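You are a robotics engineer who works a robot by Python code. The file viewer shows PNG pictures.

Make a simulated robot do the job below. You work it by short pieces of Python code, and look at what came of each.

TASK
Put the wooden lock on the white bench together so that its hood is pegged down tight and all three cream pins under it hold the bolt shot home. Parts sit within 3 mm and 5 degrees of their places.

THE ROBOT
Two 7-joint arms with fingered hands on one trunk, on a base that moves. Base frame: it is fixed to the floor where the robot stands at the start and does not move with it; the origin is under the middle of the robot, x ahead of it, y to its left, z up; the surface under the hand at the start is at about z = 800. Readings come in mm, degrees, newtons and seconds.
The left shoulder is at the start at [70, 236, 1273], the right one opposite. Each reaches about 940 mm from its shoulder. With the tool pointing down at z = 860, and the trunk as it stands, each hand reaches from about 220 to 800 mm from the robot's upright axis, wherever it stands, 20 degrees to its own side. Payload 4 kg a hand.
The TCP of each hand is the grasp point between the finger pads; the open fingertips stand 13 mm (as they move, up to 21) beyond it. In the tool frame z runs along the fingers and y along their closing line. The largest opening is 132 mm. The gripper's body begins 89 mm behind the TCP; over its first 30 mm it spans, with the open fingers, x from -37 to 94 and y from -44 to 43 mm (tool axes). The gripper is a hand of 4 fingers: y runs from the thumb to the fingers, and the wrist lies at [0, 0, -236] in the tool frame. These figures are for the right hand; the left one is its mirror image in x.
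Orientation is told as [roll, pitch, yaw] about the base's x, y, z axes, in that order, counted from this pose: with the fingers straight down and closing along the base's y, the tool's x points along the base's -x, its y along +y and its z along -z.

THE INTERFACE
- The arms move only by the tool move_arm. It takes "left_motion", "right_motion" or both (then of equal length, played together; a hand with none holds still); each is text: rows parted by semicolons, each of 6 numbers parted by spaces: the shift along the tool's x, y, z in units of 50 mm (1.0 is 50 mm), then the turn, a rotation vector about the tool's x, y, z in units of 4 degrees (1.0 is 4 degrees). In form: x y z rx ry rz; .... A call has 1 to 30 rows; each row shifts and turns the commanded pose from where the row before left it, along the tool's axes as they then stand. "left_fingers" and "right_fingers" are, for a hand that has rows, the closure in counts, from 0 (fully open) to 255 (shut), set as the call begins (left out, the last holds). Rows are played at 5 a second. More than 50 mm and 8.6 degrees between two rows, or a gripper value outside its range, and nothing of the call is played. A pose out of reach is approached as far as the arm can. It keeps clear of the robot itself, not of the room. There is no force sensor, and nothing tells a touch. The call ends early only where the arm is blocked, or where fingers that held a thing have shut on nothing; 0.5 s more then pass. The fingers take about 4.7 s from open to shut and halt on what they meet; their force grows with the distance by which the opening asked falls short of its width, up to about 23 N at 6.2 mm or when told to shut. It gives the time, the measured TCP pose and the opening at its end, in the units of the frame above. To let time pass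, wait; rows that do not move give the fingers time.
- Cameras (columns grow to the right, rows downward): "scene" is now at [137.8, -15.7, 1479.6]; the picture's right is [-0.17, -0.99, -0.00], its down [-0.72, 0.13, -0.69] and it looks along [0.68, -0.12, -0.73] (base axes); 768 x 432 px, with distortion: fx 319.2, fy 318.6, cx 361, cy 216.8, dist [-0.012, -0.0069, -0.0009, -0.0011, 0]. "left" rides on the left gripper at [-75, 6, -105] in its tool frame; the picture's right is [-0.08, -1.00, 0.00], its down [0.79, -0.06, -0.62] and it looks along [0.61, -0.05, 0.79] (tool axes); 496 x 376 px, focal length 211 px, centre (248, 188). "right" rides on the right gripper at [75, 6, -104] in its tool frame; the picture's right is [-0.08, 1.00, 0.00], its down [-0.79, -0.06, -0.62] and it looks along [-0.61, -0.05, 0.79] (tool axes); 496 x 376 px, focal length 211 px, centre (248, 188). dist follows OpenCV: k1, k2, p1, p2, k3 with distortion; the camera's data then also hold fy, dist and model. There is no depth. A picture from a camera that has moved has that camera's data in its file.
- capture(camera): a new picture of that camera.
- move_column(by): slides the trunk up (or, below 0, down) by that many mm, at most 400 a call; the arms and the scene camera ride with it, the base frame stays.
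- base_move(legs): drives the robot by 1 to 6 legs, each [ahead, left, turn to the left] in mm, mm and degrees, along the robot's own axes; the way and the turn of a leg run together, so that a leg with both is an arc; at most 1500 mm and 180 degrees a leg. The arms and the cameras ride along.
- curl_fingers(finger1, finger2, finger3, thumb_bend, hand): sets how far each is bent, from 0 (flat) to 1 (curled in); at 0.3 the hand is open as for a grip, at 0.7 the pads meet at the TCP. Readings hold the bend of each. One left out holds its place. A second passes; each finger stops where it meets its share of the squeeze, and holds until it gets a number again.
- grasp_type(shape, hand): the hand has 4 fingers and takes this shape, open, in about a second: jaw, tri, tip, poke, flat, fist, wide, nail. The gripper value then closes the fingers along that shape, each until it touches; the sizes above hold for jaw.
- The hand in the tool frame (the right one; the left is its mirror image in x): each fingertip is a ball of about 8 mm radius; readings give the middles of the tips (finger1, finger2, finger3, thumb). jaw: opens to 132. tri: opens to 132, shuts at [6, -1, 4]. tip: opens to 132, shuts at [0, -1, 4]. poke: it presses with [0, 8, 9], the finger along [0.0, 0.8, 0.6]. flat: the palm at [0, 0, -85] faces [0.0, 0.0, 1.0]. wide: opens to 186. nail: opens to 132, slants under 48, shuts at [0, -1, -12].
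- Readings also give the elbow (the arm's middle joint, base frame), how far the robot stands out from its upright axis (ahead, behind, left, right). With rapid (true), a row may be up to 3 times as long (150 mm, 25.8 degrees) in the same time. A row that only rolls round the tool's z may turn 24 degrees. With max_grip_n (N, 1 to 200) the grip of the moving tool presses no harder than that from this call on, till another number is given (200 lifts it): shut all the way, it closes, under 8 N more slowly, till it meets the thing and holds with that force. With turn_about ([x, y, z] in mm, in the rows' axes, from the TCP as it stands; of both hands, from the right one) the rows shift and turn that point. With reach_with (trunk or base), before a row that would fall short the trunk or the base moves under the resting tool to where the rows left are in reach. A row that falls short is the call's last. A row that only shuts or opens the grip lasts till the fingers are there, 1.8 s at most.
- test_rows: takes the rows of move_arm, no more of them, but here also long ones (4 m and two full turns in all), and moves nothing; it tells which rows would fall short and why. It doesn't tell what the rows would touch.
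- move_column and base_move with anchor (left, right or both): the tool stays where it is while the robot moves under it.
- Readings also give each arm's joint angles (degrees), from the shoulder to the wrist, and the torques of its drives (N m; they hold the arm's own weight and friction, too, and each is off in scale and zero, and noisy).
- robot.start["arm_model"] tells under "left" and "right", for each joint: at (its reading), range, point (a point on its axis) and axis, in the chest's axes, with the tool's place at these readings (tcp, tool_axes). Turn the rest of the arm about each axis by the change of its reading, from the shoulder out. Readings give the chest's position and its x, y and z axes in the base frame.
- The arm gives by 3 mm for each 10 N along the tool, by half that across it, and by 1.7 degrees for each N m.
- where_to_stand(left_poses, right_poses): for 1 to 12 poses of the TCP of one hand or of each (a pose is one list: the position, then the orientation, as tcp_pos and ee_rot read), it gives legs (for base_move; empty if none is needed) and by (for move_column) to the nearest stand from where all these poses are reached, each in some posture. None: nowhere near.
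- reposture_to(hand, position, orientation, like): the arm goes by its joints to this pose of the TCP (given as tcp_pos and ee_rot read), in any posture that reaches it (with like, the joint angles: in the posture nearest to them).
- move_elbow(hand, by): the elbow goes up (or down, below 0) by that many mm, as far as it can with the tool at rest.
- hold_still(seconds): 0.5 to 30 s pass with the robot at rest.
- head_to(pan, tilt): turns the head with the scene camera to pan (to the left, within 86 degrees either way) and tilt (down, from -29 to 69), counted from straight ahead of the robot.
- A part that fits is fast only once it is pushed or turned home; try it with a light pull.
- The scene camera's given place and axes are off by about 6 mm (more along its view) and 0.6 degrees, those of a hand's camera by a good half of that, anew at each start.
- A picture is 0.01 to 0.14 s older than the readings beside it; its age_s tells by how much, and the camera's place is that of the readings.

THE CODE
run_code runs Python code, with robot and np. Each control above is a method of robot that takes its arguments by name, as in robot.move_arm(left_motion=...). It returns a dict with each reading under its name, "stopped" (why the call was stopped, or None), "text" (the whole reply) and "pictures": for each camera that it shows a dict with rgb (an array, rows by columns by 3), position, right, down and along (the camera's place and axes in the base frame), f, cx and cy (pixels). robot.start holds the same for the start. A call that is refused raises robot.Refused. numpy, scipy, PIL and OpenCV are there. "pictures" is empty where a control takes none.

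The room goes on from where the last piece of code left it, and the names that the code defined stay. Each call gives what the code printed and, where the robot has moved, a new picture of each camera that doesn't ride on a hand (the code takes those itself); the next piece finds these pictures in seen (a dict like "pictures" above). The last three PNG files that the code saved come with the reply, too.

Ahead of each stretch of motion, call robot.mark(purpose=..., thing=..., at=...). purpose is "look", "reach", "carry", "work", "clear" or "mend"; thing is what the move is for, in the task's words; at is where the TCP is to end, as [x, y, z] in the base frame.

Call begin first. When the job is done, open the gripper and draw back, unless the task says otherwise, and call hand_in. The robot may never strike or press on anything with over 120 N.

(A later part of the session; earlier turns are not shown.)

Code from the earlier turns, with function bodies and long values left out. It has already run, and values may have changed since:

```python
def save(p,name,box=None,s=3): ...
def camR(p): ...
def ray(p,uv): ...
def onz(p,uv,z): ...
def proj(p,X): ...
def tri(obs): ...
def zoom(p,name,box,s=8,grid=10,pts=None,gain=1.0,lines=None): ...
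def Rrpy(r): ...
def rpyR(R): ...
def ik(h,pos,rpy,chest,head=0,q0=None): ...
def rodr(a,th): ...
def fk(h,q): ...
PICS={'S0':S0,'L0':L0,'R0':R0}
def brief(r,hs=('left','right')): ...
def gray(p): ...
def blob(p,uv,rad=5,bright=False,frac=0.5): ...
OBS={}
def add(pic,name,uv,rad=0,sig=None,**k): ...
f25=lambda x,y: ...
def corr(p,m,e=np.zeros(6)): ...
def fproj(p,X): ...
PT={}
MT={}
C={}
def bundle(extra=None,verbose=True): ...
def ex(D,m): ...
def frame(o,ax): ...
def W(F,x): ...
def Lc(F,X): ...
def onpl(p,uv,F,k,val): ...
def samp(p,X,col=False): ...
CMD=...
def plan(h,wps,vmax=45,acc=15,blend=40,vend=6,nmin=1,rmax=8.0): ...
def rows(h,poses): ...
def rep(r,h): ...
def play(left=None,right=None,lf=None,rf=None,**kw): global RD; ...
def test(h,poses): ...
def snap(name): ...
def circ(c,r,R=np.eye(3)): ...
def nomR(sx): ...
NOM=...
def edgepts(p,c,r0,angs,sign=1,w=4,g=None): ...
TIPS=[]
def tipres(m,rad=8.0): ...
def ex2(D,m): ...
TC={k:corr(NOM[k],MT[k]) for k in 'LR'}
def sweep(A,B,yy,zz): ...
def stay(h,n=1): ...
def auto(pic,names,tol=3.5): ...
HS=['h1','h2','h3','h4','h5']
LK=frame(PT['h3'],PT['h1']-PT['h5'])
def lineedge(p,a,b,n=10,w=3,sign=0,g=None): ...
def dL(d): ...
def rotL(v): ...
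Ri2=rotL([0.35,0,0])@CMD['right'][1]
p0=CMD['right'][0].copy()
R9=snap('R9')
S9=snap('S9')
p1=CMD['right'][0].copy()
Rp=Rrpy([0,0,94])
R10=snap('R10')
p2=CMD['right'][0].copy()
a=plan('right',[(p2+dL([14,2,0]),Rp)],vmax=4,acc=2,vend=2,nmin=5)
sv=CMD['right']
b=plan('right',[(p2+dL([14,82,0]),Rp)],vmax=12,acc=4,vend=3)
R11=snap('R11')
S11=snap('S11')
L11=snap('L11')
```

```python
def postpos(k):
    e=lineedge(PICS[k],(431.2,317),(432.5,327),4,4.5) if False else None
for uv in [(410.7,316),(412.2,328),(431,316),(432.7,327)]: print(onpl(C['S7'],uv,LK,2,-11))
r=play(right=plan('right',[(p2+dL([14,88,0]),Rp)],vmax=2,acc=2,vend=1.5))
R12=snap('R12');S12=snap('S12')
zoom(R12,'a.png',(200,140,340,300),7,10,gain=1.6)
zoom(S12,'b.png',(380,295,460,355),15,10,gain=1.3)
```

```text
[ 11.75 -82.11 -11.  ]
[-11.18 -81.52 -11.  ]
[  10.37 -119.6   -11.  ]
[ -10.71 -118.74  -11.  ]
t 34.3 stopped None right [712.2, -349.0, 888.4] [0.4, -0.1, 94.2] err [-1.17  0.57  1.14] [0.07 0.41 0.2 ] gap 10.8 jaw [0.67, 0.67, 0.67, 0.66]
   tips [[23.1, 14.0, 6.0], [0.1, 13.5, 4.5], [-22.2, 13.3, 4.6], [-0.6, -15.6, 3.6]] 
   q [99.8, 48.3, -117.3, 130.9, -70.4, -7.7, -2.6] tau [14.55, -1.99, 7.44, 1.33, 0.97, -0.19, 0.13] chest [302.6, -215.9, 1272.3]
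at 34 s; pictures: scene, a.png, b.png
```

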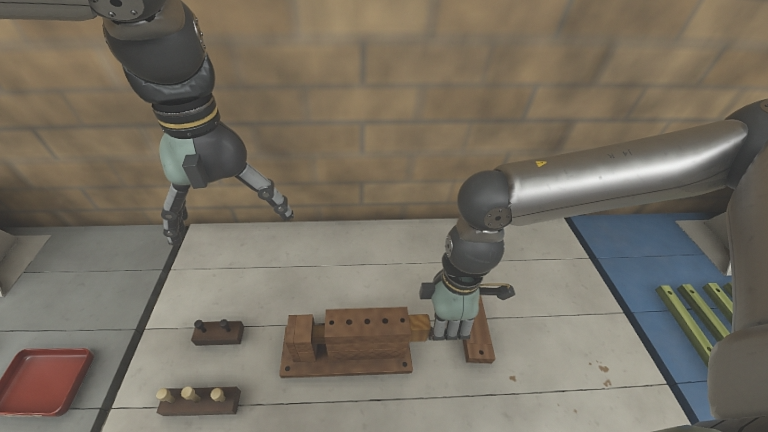

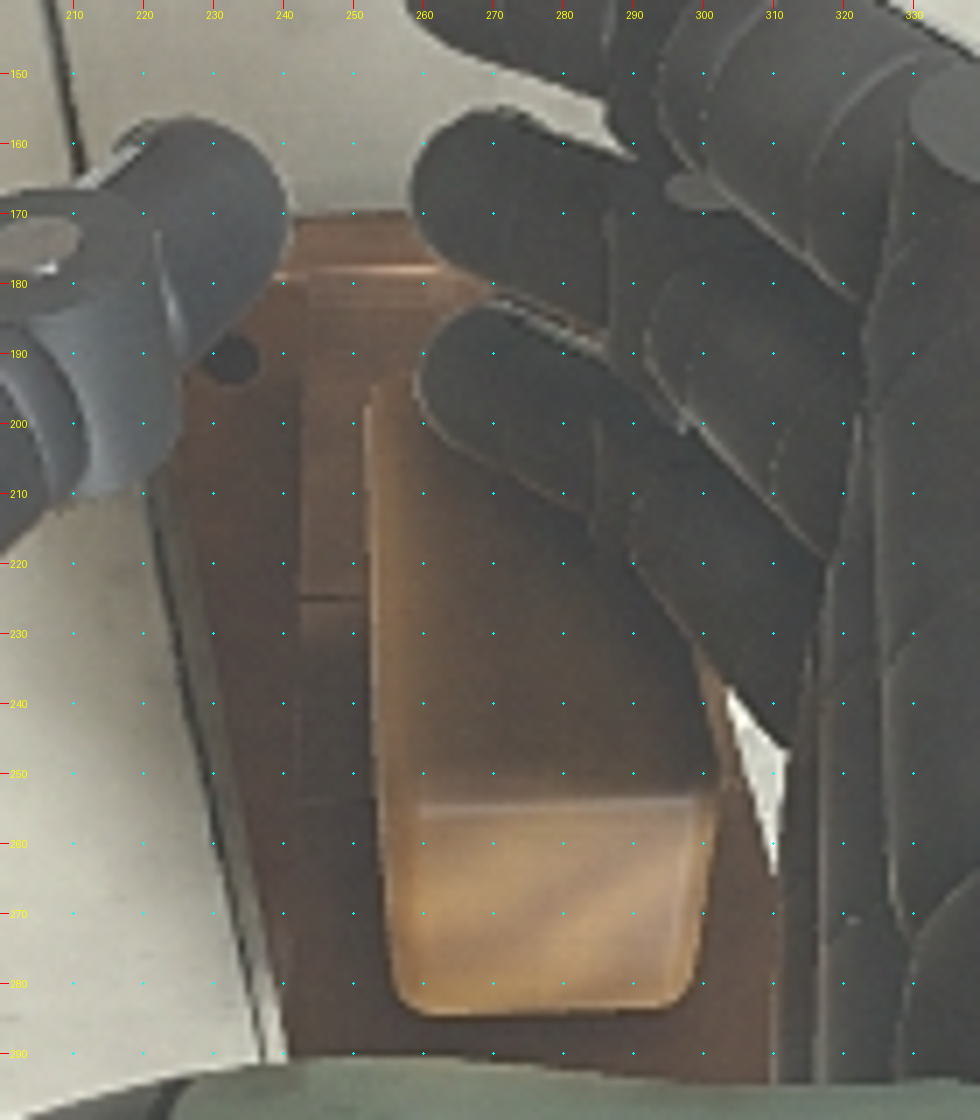

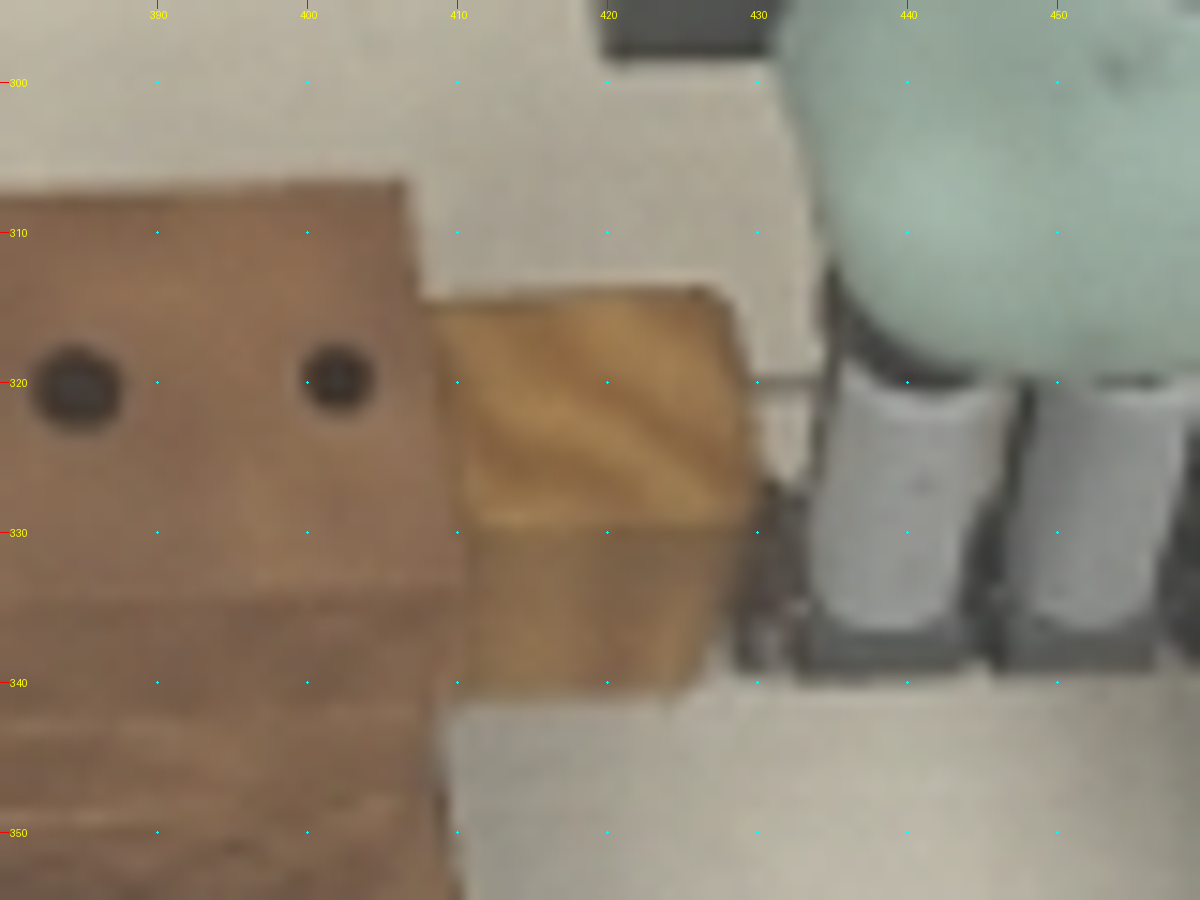

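```python
r=play(right=[(p2+dL([14,89.2,0]),Rp)])
R13=snap('R13');S13=snap('S13')
for k in('S12','S13'):
    e=lineedge(PICS[k],(428.6,316.5),(429.6,323),5,2,1);print(k,np.mean([onpl(C['S7'],uv,LK,2,-11) for uv in e],0),blob(PICS[k],(402,319.8),4)[0],OBS['S7','h5'][0])
```

```text
t 34.6 stopped None right [712.0, -348.6, 888.5] [0.4, -0.1, 94.3] err [-1.29 -0.23  1.24] [0.07 0.41 0.3 ] gap 10.8 jaw [0.67, 0.67, 0.67, 0.66]
   tips [[23.1, 14.0, 6.0], [0.1, 13.5, 4.5], [-22.2, 13.3, 4.6], [-0.6, -15.6, 3.6]] 
   q [99.8, 48.2, -117.3, 130.9, -70.5, -7.6, -2.5] tau [14.42, -2.75, 8.08, 1.28, 1.54, -0.03, 0.3] chest [302.5, -216.2, 1272.3]
S12 [   2.98 -112.44  -11.  ] [402.03 319.74] [401.79 319.73]
S13 [   2.94 -112.07  -11.  ] [401.84 319.76] [401.79 319.73]
at 35 s; pictures: scene
```

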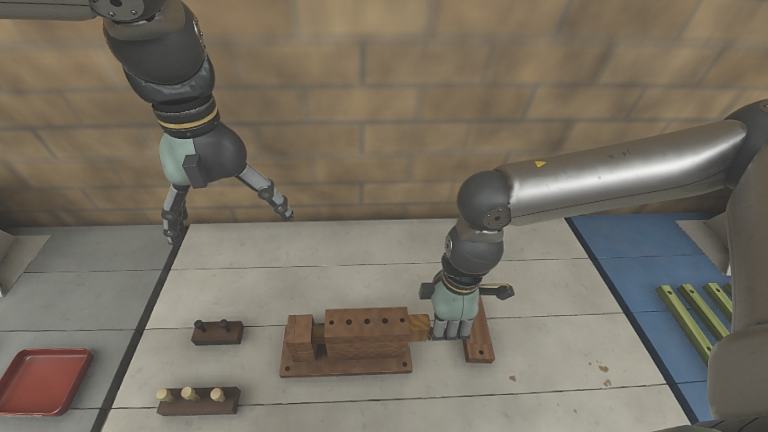

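```python
pk=W(LK,[25,-230,100])
robot.mark(purpose='clear',thing='bolt',at=pk.round(1).tolist())
r=play(right=plan('right',[(p2+dL([14,50,5]),Rp),(pk,Rp)],vmax=40,acc=10,vend=10,blend=25),rf=110)
RL=Rrpy([0,0,94])
hov=PT['pin1']+[0,0,45]
ps=plan('left',[(hov+[25,-15,25],RL),(hov,RL)],vmax=30,acc=8,vend=6,blend=30)
test('left',ps)
```

```text
t 36.7 stopped None right [729.0, -431.3, 1037.5] [0.5, -0.1, 94.1] err [0.06 2.28 2.32] [0.06 0.51 0.1 ] gap 74.5 jaw [0.47, 0.47, 0.47, 0.48]
   tips [[22.8, 44.1, 5.2], [0.2, 45.3, 5.0], [-22.9, 44.2, 4.9], [-0.6, -46.9, 4.9]] 
   q [135.0, 63.3, -125.5, 136.3, -80.4, 17.4, -13.8] tau [11.24, -7.9, 6.41, -1.7, -0.04, -0.05, 0.16] chest [303.2, -213.9, 1270.4]
every row is in reach
left fingertips at the last pose, as now bent (base frame): [[493.0, 160.0, 911.0], [495.0, 137.0, 911.0], [497.0, 114.0, 911.0], [645.0, 148.0, 911.0]]
at 37 s; pictures: scene
```

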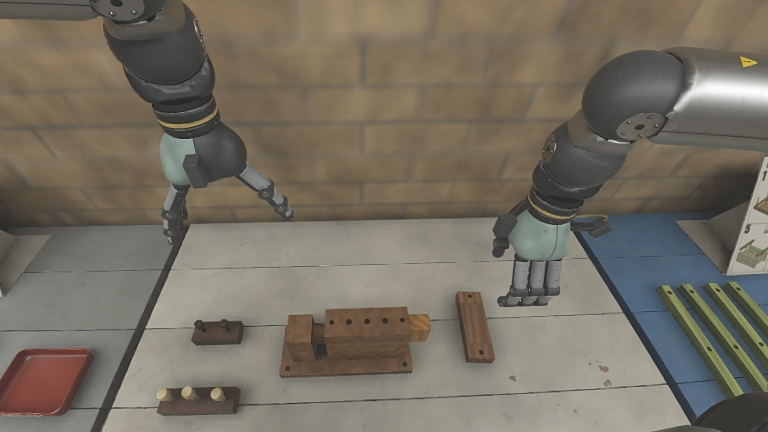

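```python
robot.mark(purpose='reach',thing='cream pin (medium)',at=(PT['pin1']+[0,0,-2]).round(1).tolist())
r=robot.grasp_type(shape='tip',hand='left');print(r['left_fingertips'])
r=play(left=ps,lf=182)
L14=snap('L14');R14=snap('R14');S14=snap('S14')
zoom(L14,'a.png',(0,0,496,376),2.6,20,gain=1.4,pts=fproj(C['L14'],np.array([PT[k] for k in('pin1','pin2','pin3','peg1','peg2')])))
zoom(R14,'b.png',(0,0,496,376),2.6,20,gain=1.4)
```

```text
[[-22.6, 99.6, -10.9], [0.2, 74.7, 5.5], [23.1, 100.4, -11.0], [0.3, -76.1, 3.6]]
t 41.6 stopped None left [568.5, 142.7, 915.5] [0.2, -0.1, 94.0] err [-3.68  0.11 -0.09] [0.09 0.21 0.  ] gap 38.7 tip [0.01, 0.59, 0.01, 0.58]
   tips [[-22.7, 103.0, -12.1], [-0.6, 27.1, 4.7], [23.3, 102.9, -11.8], [1.0, -29.6, 2.1]] 
   q [115.2, 64.0, -130.1, 139.5, -70.8, -5.6, -27.3] tau [16.5, -4.1, 4.08, 0.74, -0.11, 0.0, -0.01] chest [301.7, -213.2, 1270.4]
at 42 s; pictures: scene, a.png, b.png
```

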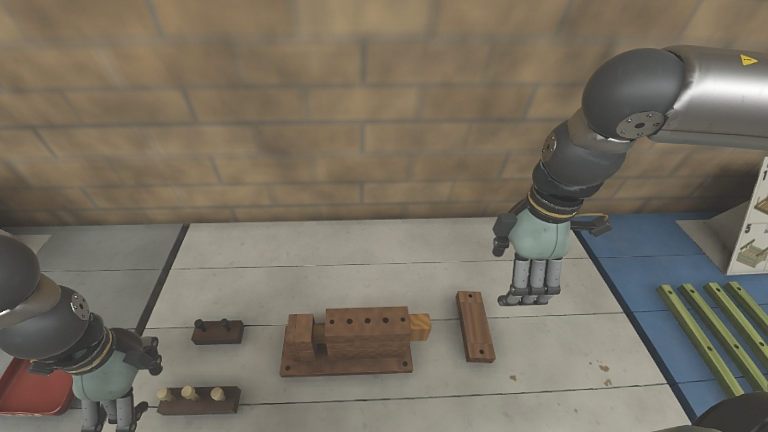

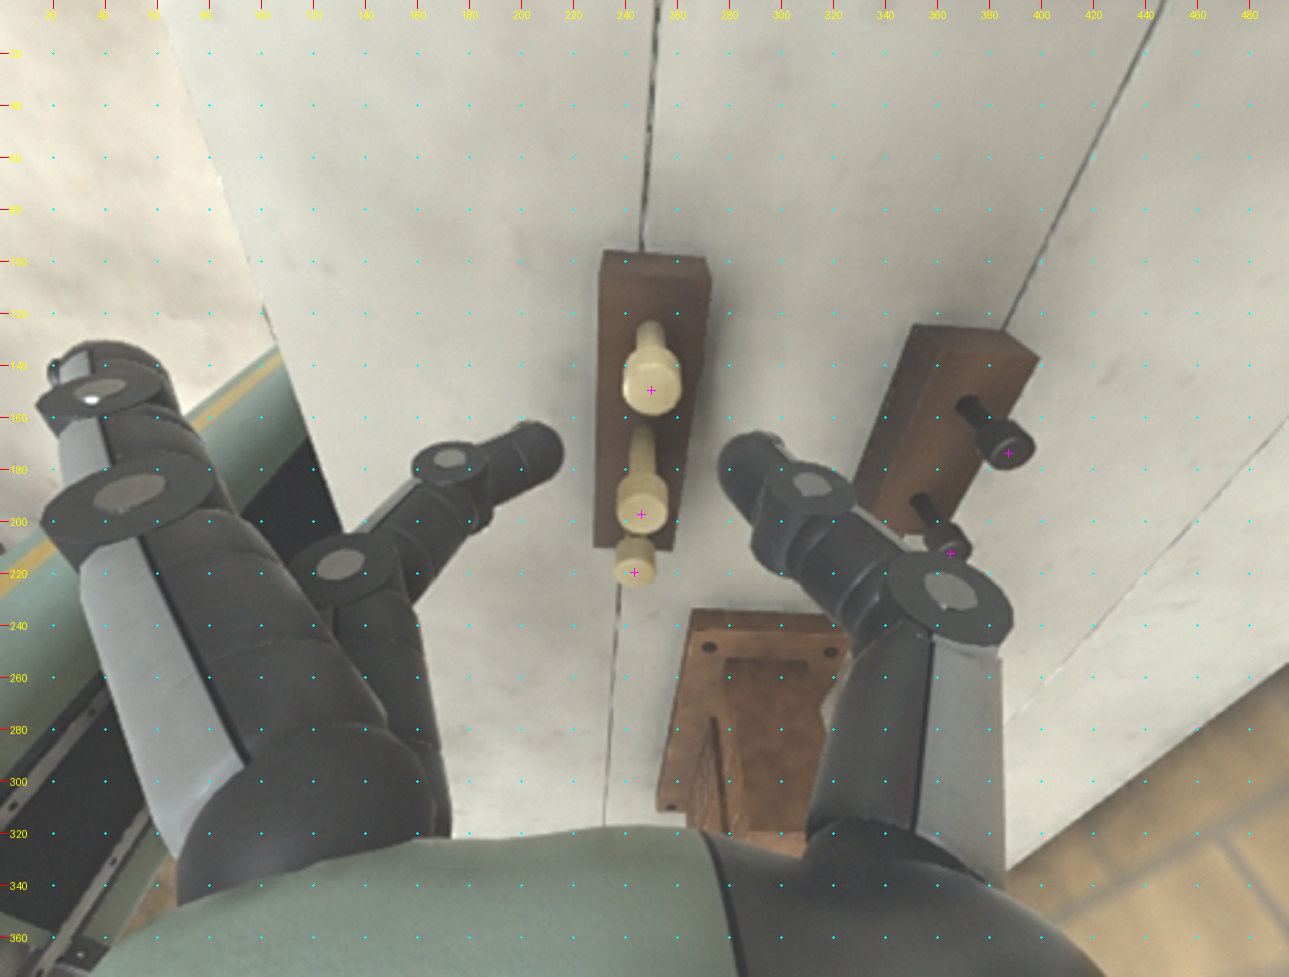

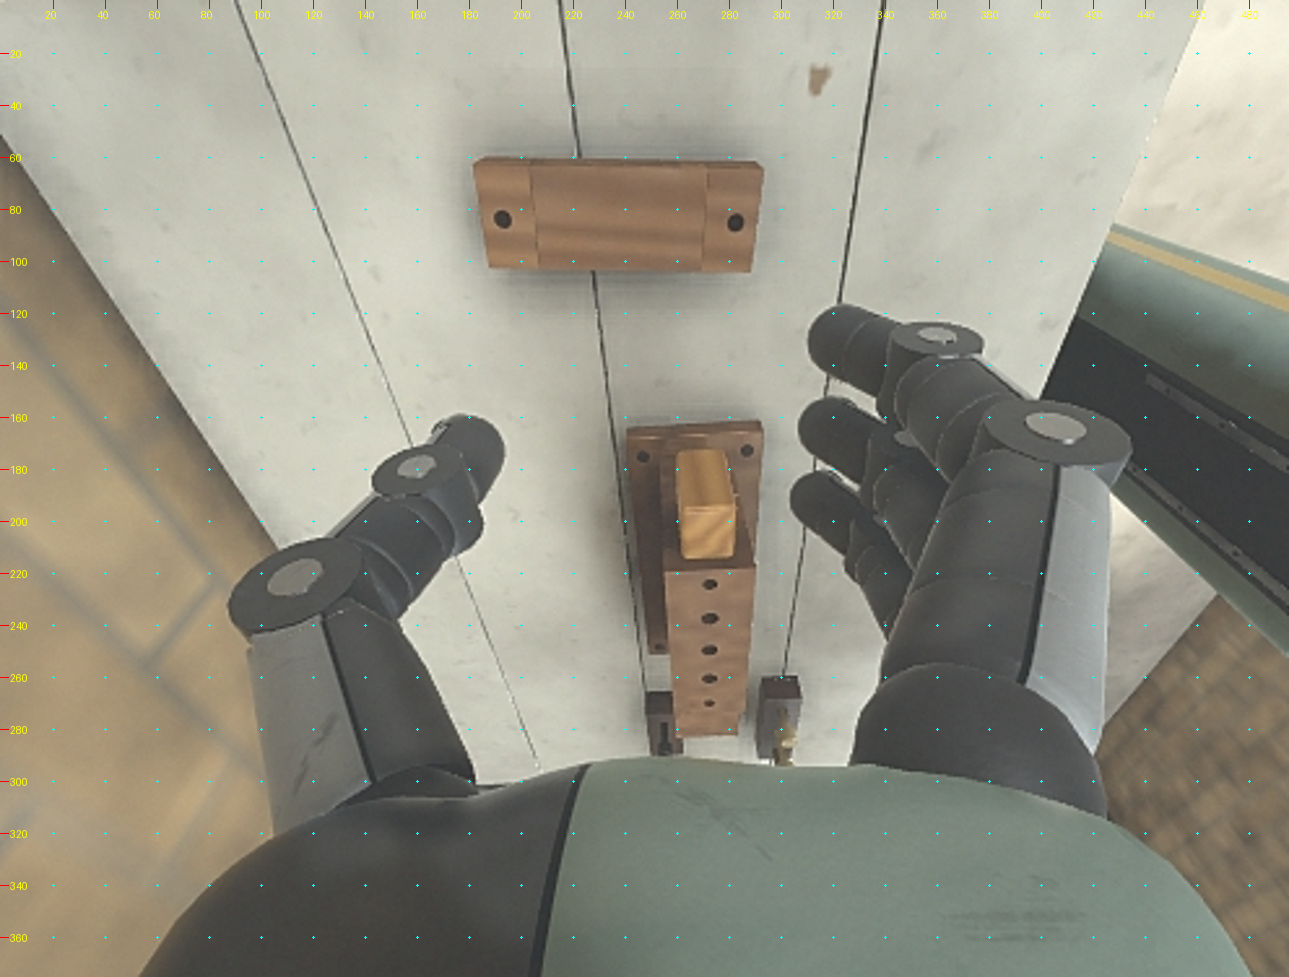

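```python
auto('L14',['sFL','sBL']);auto('R14',HS+['sFR','sBR','hoodF','hoodN']);auto('S14',HS+['sFR','sFL','hoodF','hoodN'])
def pinlines(p,top,rh=9.2,hh=14,rs=5,L=43,R=np.eye(3)):
    top=np.array(top);z=R[:,2]
    return [fproj(p,circ(top,rh,R)),fproj(p,circ(top-z*hh,rh,R)),fproj(p,circ(top-z*L,rs,R))]
Ls=sum([pinlines(C['L14'],PT[k],L=PT[k][2]-828) for k in('pin1','pin2','pin3')],[])
zoom(L14,'a.png',(185,90,315,235),9,10,gain=1.3)
zoom(L14,'b.png',(185,90,315,235),9,10,gain=1.3,lines=Ls)
zoom(L14,'c.png',(320,115,410,225),11,10,gain=2)
```

```text
at 42 s; pictures: a.png, b.png, c.png
```

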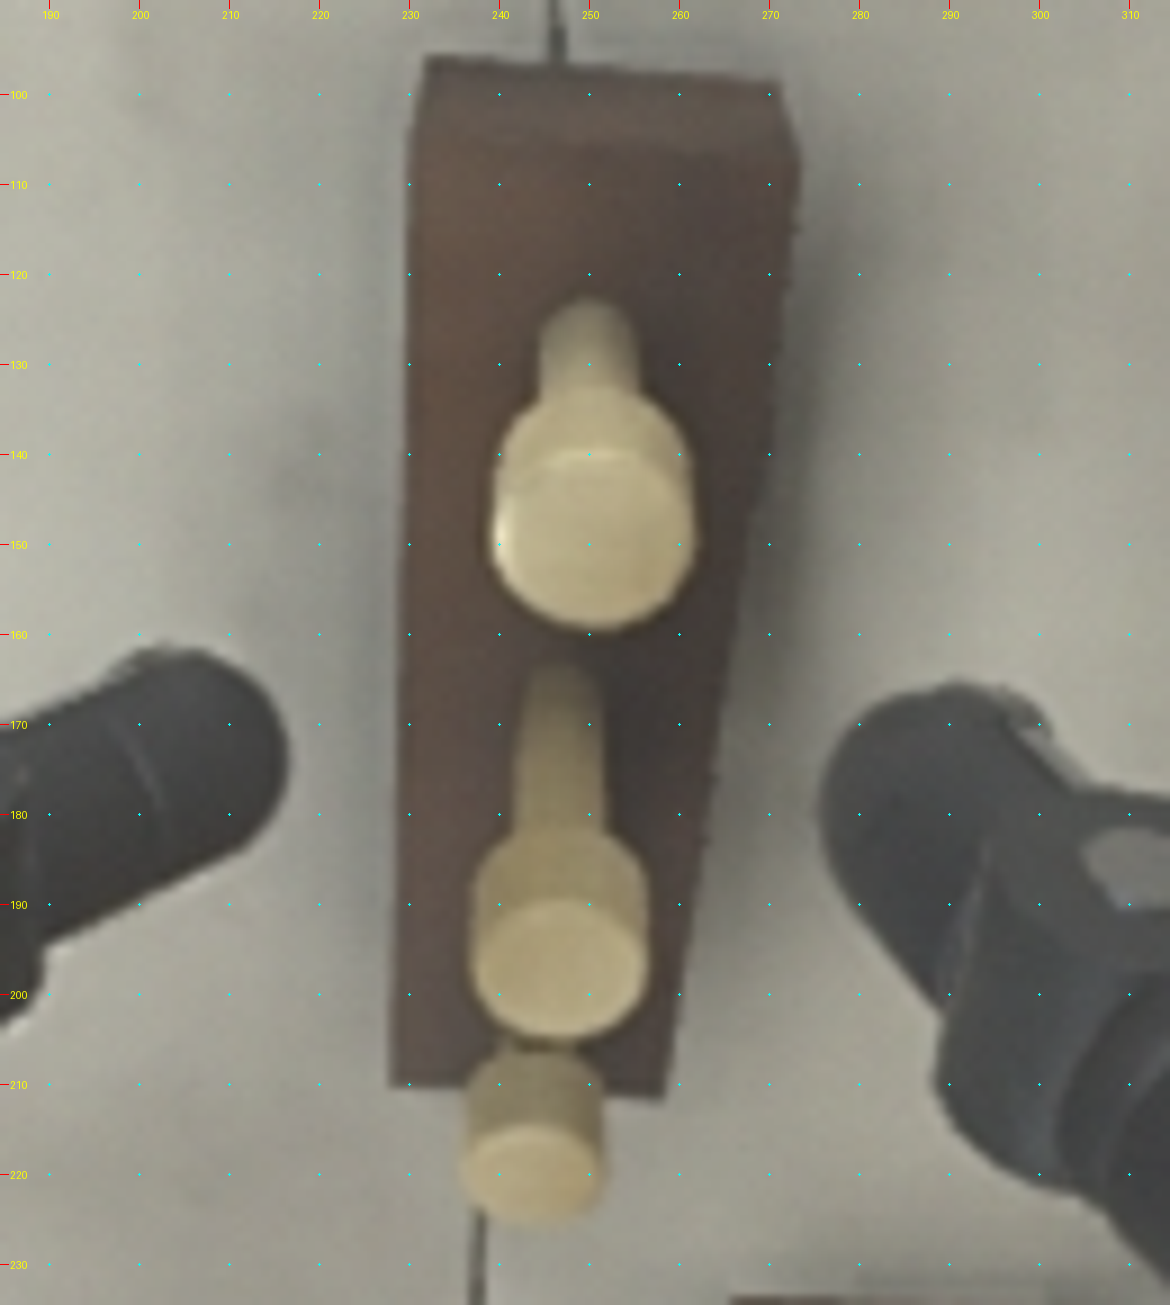

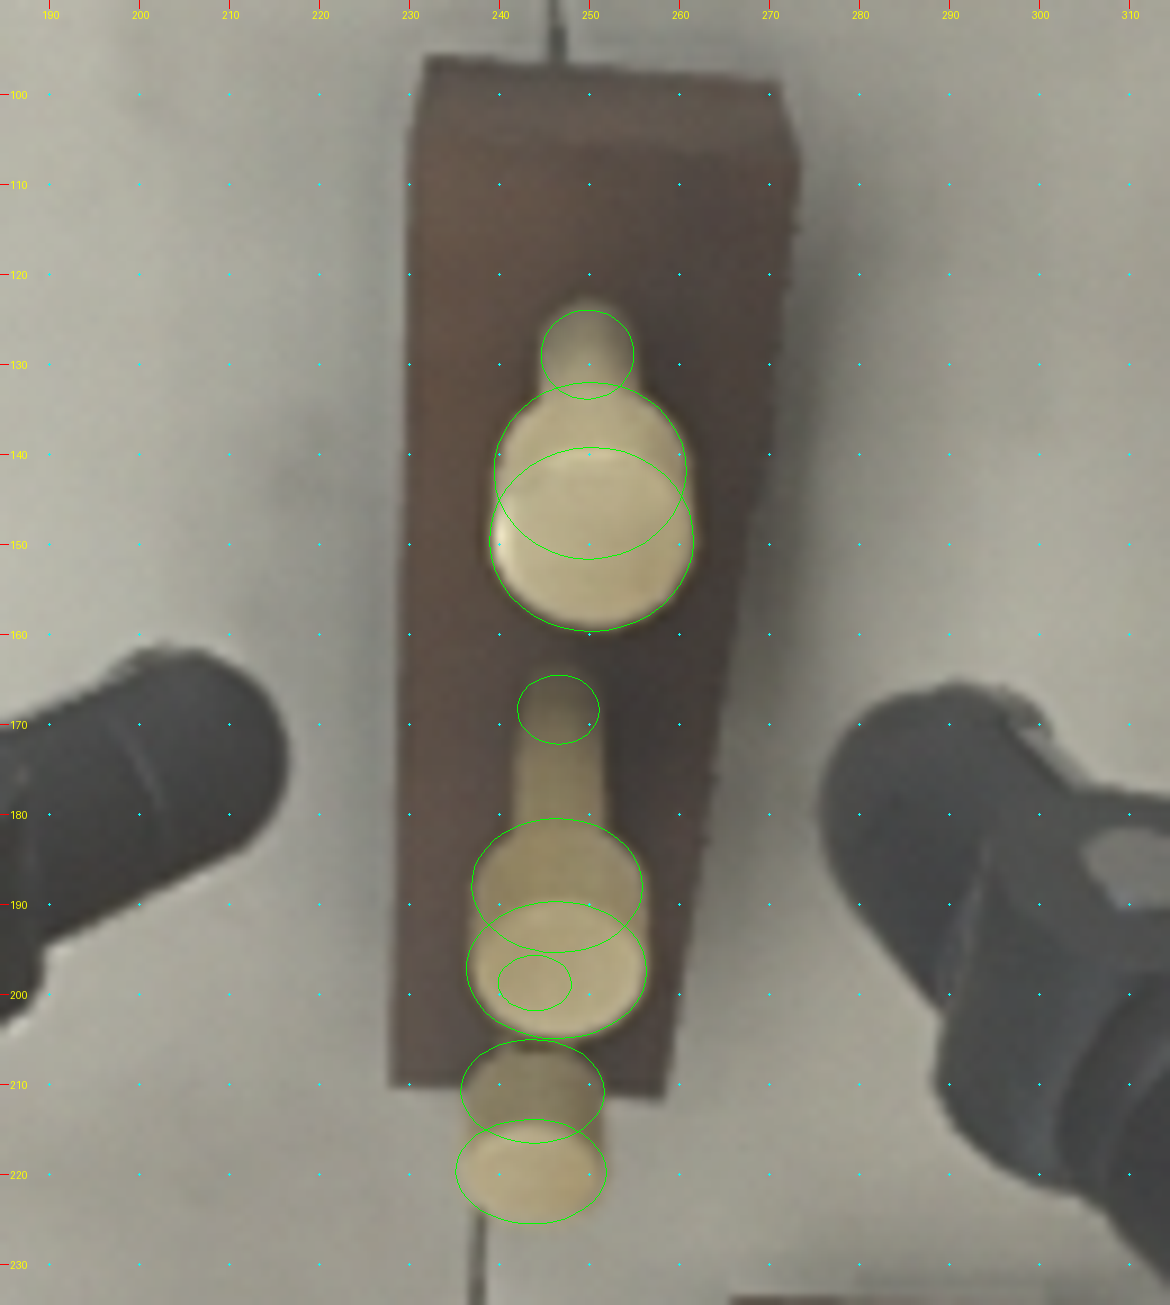

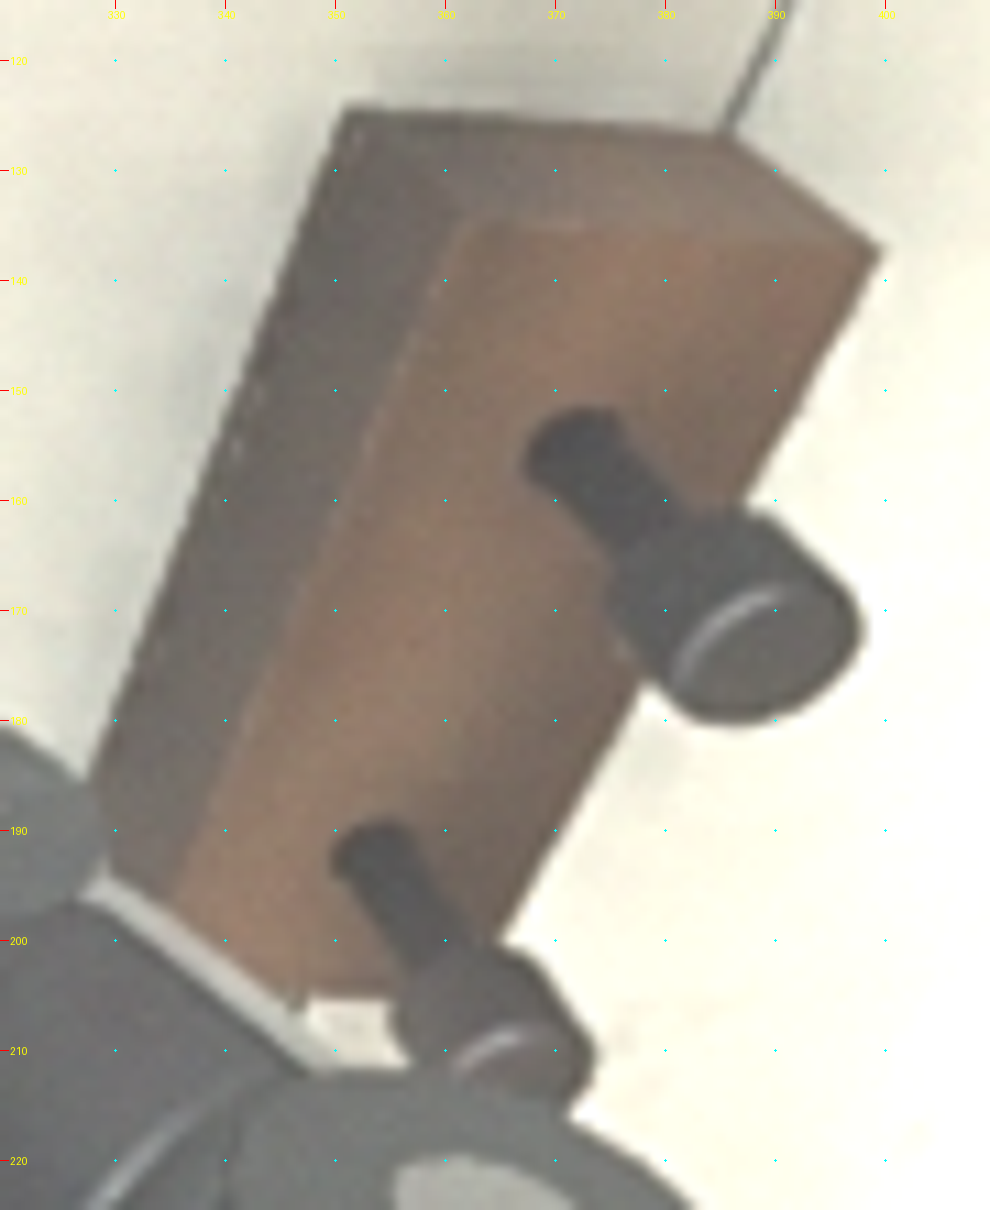

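```python
for n,uv in dict(pin1=(250.5,149.6),pin2=(246.6,197.3),pin3=(243.8,220.1),peg1=(389,173.5),prFLbot=(351,123.9),rackBRtop=(258.5,212)).items(): add('L14',n,uv,0,0.35)
for c,r0,an,X in [((204,174),12.5,range(-70,65,12),[0,27.1,4.8]),((288.5,179.5),13,range(145,265,12),[0,-28.8,3.6])]:
    TIPS.append(('L',np.array(X,float),edgepts(L14,c,r0,an)))
def refit():
    global LK,TC
    bundle(ex2,False);LK=frame(PT['h3'],PT['h1']-PT['h5']);TC={k:corr(NOM[k],MT[k]) for k in 'LR'}
refit()
def toolpose(k):
    T=TC[k[0]];R=camR(C[k]).T@camR(T);return C[k]['position']-R@T['position'],R
t,R=toolpose('L14');print(t,rpyR(R),CMD['left'][0])
for k in('pin1','pin2','pin3','peg1','peg2'):print(k,PT[k],(PT[k]-t)@R)
for x in tipres(np.array([MT[k] for k in 'SLR']))[-2:]:print(x)
print(TC['L']['position'])
```

```text
S [ 0.36 -0.51  0.19 -1.79  3.19  1.74] +- [0.11 0.11 0.09 1.26 1.22 1.06]
L [ 0.14 -0.18 -0.38  1.74 -0.97 -5.5 ] +- [0.13 0.1  0.08 0.31 0.34 0.41]
R [-0.04 -0.06  0.48 -1.86  4.75 -7.11] +- [0.09 0.09 0.08 0.26 0.26 0.49]
L0 [-0.08 -0.02 -0.03  0.35 -0.61 -0.43] rms 0.19 []
L14 [ 0.05 -0.   -0.02 -0.32  0.03  0.37] rms 0.05 []
L2 [-0.01 -0.05  0.15 -0.45  0.43 -0.51] rms 0.23 [('rackBRtop', [-1.1, 0.3])]
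L7 [ 0.06  0.06  0.03 -0.49  0.47 -0.59] rms 0.05 []
R0 [ 0.07 -0.04 -0.02  0.96  0.41  1.56] rms 0.14 []
R1 [-0.12 -0.03 -0.11  0.3  -1.61 -0.43] rms 0.05 []
R10 [ 0.01 -0.   -0.02 -0.14 -0.31  0.16] rms 0.03 []
R14 [ 0.01 -0.02 -0.01  0.12  0.36  0.05] rms 0.03 []
R2 [ 0.04 -0.03 -0.02  0.63  0.54 -0.63] rms 0.07 []
R3 [-0.07  0.07  0.04 -0.44 -0.94  0.48] rms 0.04 []
R7 [ 0.   -0.01  0.05  0.97 -0.05  0.08] rms 0.06 []
R9 [ 0.02  0.   -0.   -0.04  0.46 -0.2 ] rms 0.01 []
S0 [ 0.02 -0.02 -0.01 -0.07 -0.07 -0.3 ] rms 0.15 []
S14 [-0.01 -0.01  0.    0.07 -0.11  0.34] rms 0.04 []
S2 [ 0.02  0.01  0.01 -0.19  0.26 -0.29] rms 0.15 []
S7 [-0.01  0.    0.01  0.14  0.01  0.27] rms 0.04 []
[567.85 143.31 915.29] [ 0.3  -0.08 93.98] [572.18 142.59 915.59]
pin1 [572.2  142.51 870.89] [ 1.17 -4.51 44.38]
pin2 [575.44  97.33 877.31] [46.45 -4.58 37.89]
pin3 [578.53  52.81 863.71] [91.1  -4.64 51.42]
peg1 [703.91 131.73 861.73] [  21.06 -135.21   52.83]
peg2 [707.11  81.59 861.53] [  71.31 -134.92   52.95]
[0.14 0.27 0.44 0.64 0.62 0.77 0.71 0.76 0.6  0.43 0.44 0.17]
[0.71 0.49 0.4  0.6  0.6  0.67 0.74 0.86 1.09 1.04]
[ -79.28    4.6  -108.23]
at 42 s; pictures: none, as the robot has not moved
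```

```python
GP=np.array([0,-0.9,-1.3])
def goto_grip(k,X,**kw):
    t,R=toolpose(k);d=R@((X-t)@R-GP);p=CMD['left'][0];print('move',d)
    return play(left=plan('left',[(p+[d[0],d[1],d[2]*.5],RL),(p+d,RL)],vmax=16,acc=6,vend=4,blend=10),**kw)
r=goto_grip('L14',PT['pin1'],lf=198)
L15=snap('L15')
zoom(L15,'a.png',(185,110,315,235),9,10,gain=1.3,lines=pinlines(TC['L'],GP,9.1,13,5,43,np.diag([1,-1,-1.])))
```

```text
move [  3.44  -0.87 -45.7 ]
t 43.0 stopped None left [572.0, 142.0, 868.7] [0.3, -0.1, 93.9] err [-3.62  0.27 -1.19] [ 0.08  0.31 -0.1 ] gap 30.1 tip [0.0, 0.61, 0.0, 0.61]
   tips [[-22.8, 103.0, -13.1], [-0.1, 22.0, 5.4], [23.2, 103.2, -12.9], [0.0, -24.0, 4.4]] 
   q [101.4, 63.5, -124.7, 134.7, -68.8, -13.0, -30.9] tau [17.15, -2.51, 4.12, 1.15, 0.03, 0.14, -0.05] chest [302.6, -213.6, 1271.7]
at 43 s; pictures: scene, a.png
```

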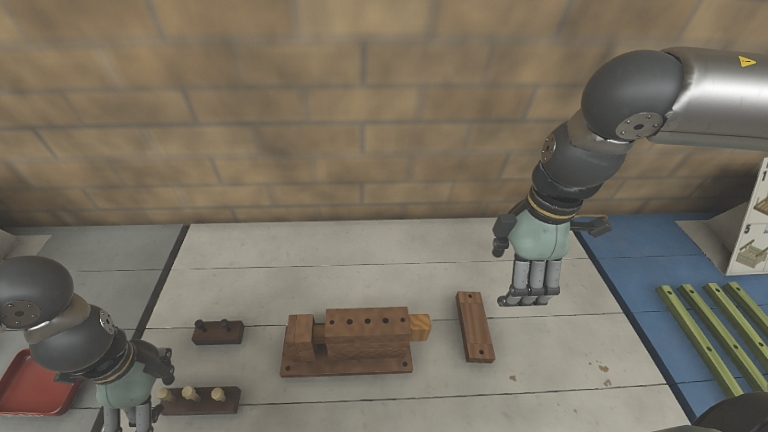

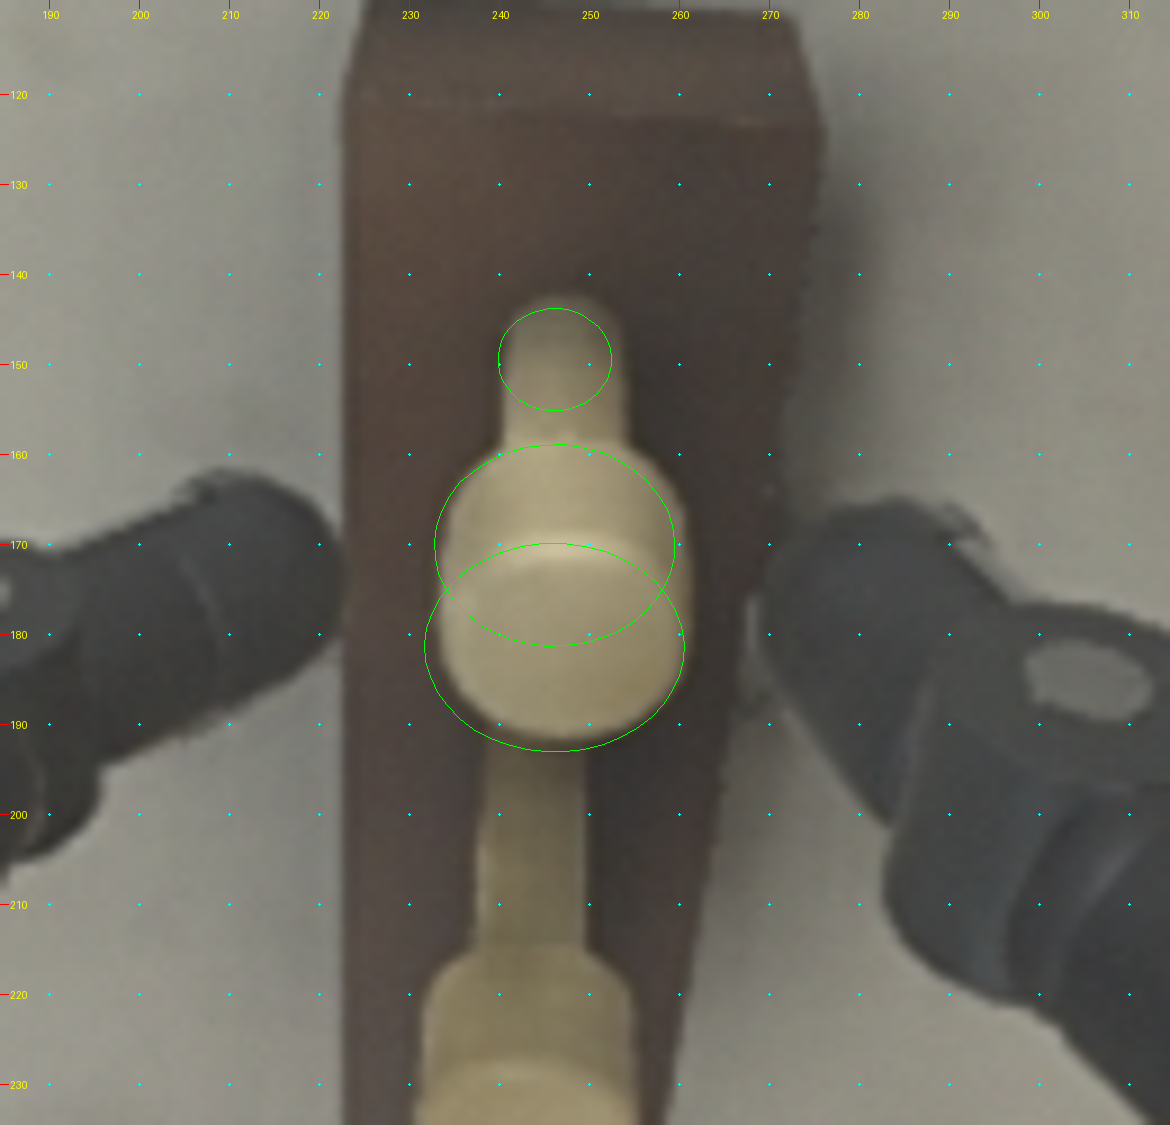

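```python
p=CMD['left'][0]+RL@np.array([-0.6,-0.5,0])
r=play(left=[(p,RL)],lf=255,max_grip_n=10)
L16=snap('L16')
zoom(L16,'a.png',(185,110,315,235),9,10,gain=1.3,lines=pinlines(TC['L'],GP,9.1,13,5,43,np.diag([1,-1,-1.])))
```

```text
t 44.7 stopped None left [571.8, 142.0, 868.9] [0.3, -0.1, 94.0] err [-4.28 -0.36 -0.99] [0.08 0.31 0.  ] gap 14.9 tip [0.13, 0.66, 0.13, 0.66]
   tips [[-23.7, 91.9, -3.6], [0.0, 14.8, 5.2], [23.1, 90.7, -2.8], [-0.1, -15.1, 3.0]] 
   q [101.5, 63.5, -124.7, 134.7, -68.8, -13.0, -30.8] tau [16.57, -2.94, 4.28, 1.12, -0.04, 0.01, -0.03] chest [302.6, -213.7, 1271.7]
at 45 s; pictures: scene, a.png
```

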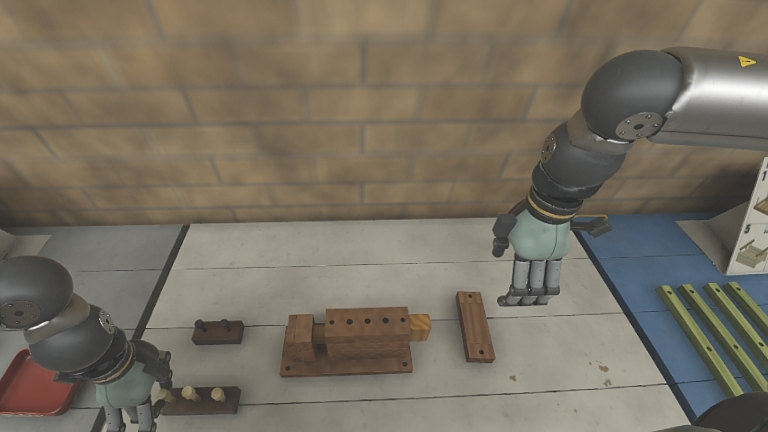

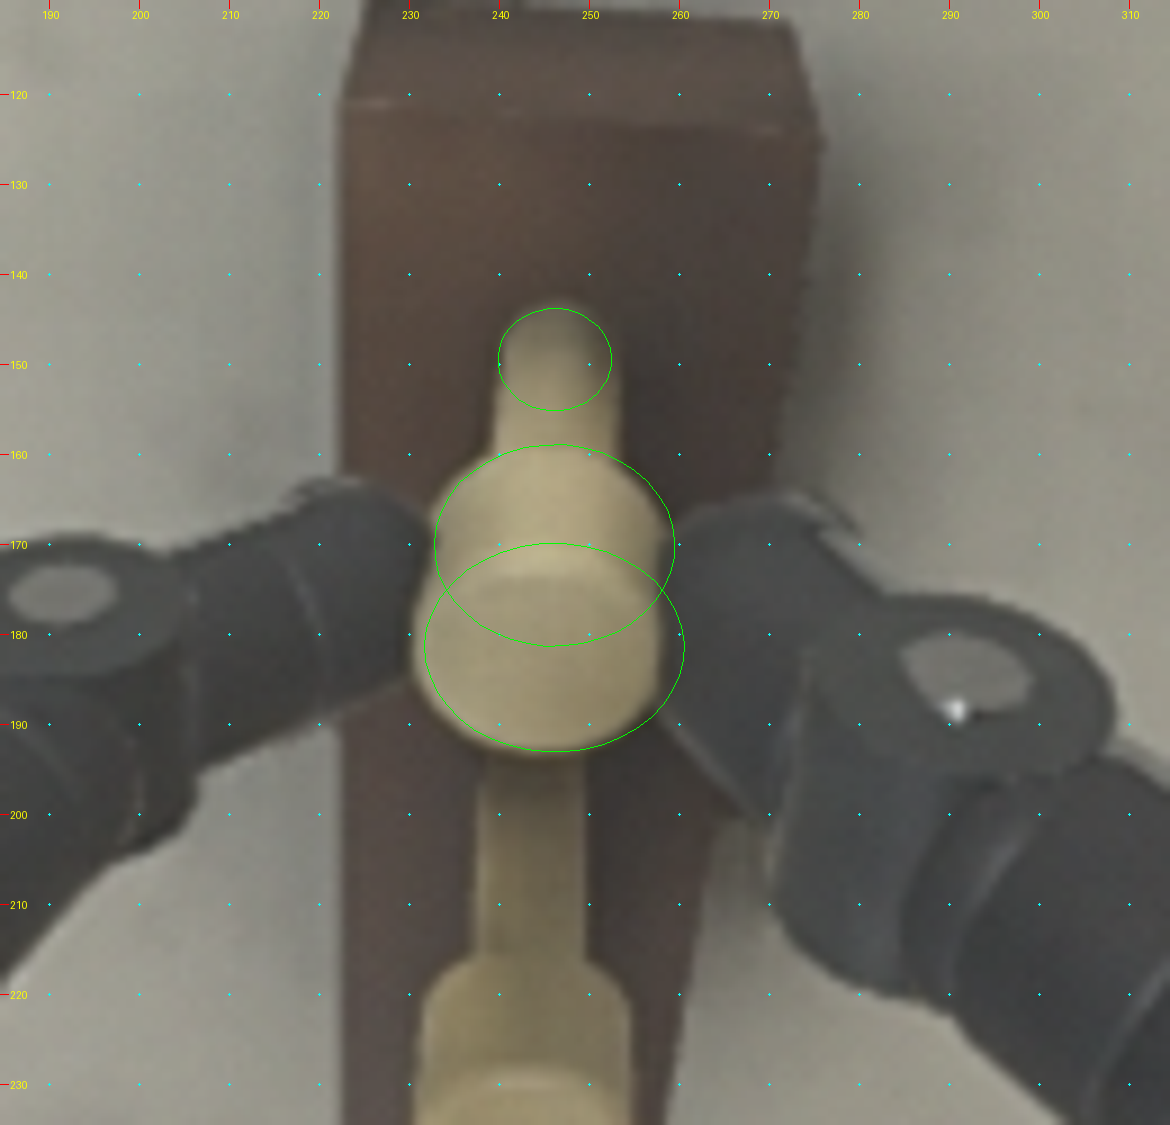

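```python
def chain(h,*segs):
    sv=CMD[h];out=[]
    for wps,kw in segs:
        out+=plan(h,wps,**kw);CMD[h]=list(out[-1])
    CMD[h]=sv;return out
p=CMD['left'][0].copy();tg=PT['h4']+[2,0,76]
robot.mark(purpose='carry',thing='cream pin (medium)',at=(PT['h4']+[0,0,16]).round(1).tolist())
ps=plan('left',[(p+[0,0,60],RL),([665,50,1005],RL),([688,-120,1025],RL),(tg,RL)],vmax=42,acc=5,vend=5,blend=[25,50,50])
print(len(ps));test('left',ps)
r=play(left=ps)
L17=snap('L17');R17=snap('R17');S17=snap('S17')
zoom(L17,'a.png',(170,50,330,230),7,10,gain=1.3)
zoom(R17,'b.png',(235,210,310,300),12,10,gain=1.3)
zoom(S17,'c.png',(330,260,440,350),12,10,gain=1.3)
```

```text
20
every row is in reach
left fingertips at the last pose, as now bent (base frame): [[597.0, -221.0, 1014.0], [674.0, -238.0, 1005.0], [600.0, -267.0, 1014.0], [704.0, -236.0, 1007.0]]
t 49.4 stopped None left [689.9, -237.9, 1010.7] [0.2, -0.1, 94.1] err [-1.8  -0.11 -0.14] [0.09 0.21 0.1 ] gap 14.8 tip [0.18, 0.66, 0.24, 0.66]
   tips [[-22.8, 84.3, 2.3], [0.0, 14.8, 5.2], [23.5, 80.0, 3.3], [-0.1, -15.1, 3.0]] 
   q [114.6, -5.4, -103.3, 105.1, -68.5, 19.6, 13.4] tau [22.22, 1.9, 5.34, -2.46, 0.03, 0.03, -0.04] chest [301.3, -215.0, 1272.6]
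at 49 s; pictures: scene, a.png, b.png, c.png
```

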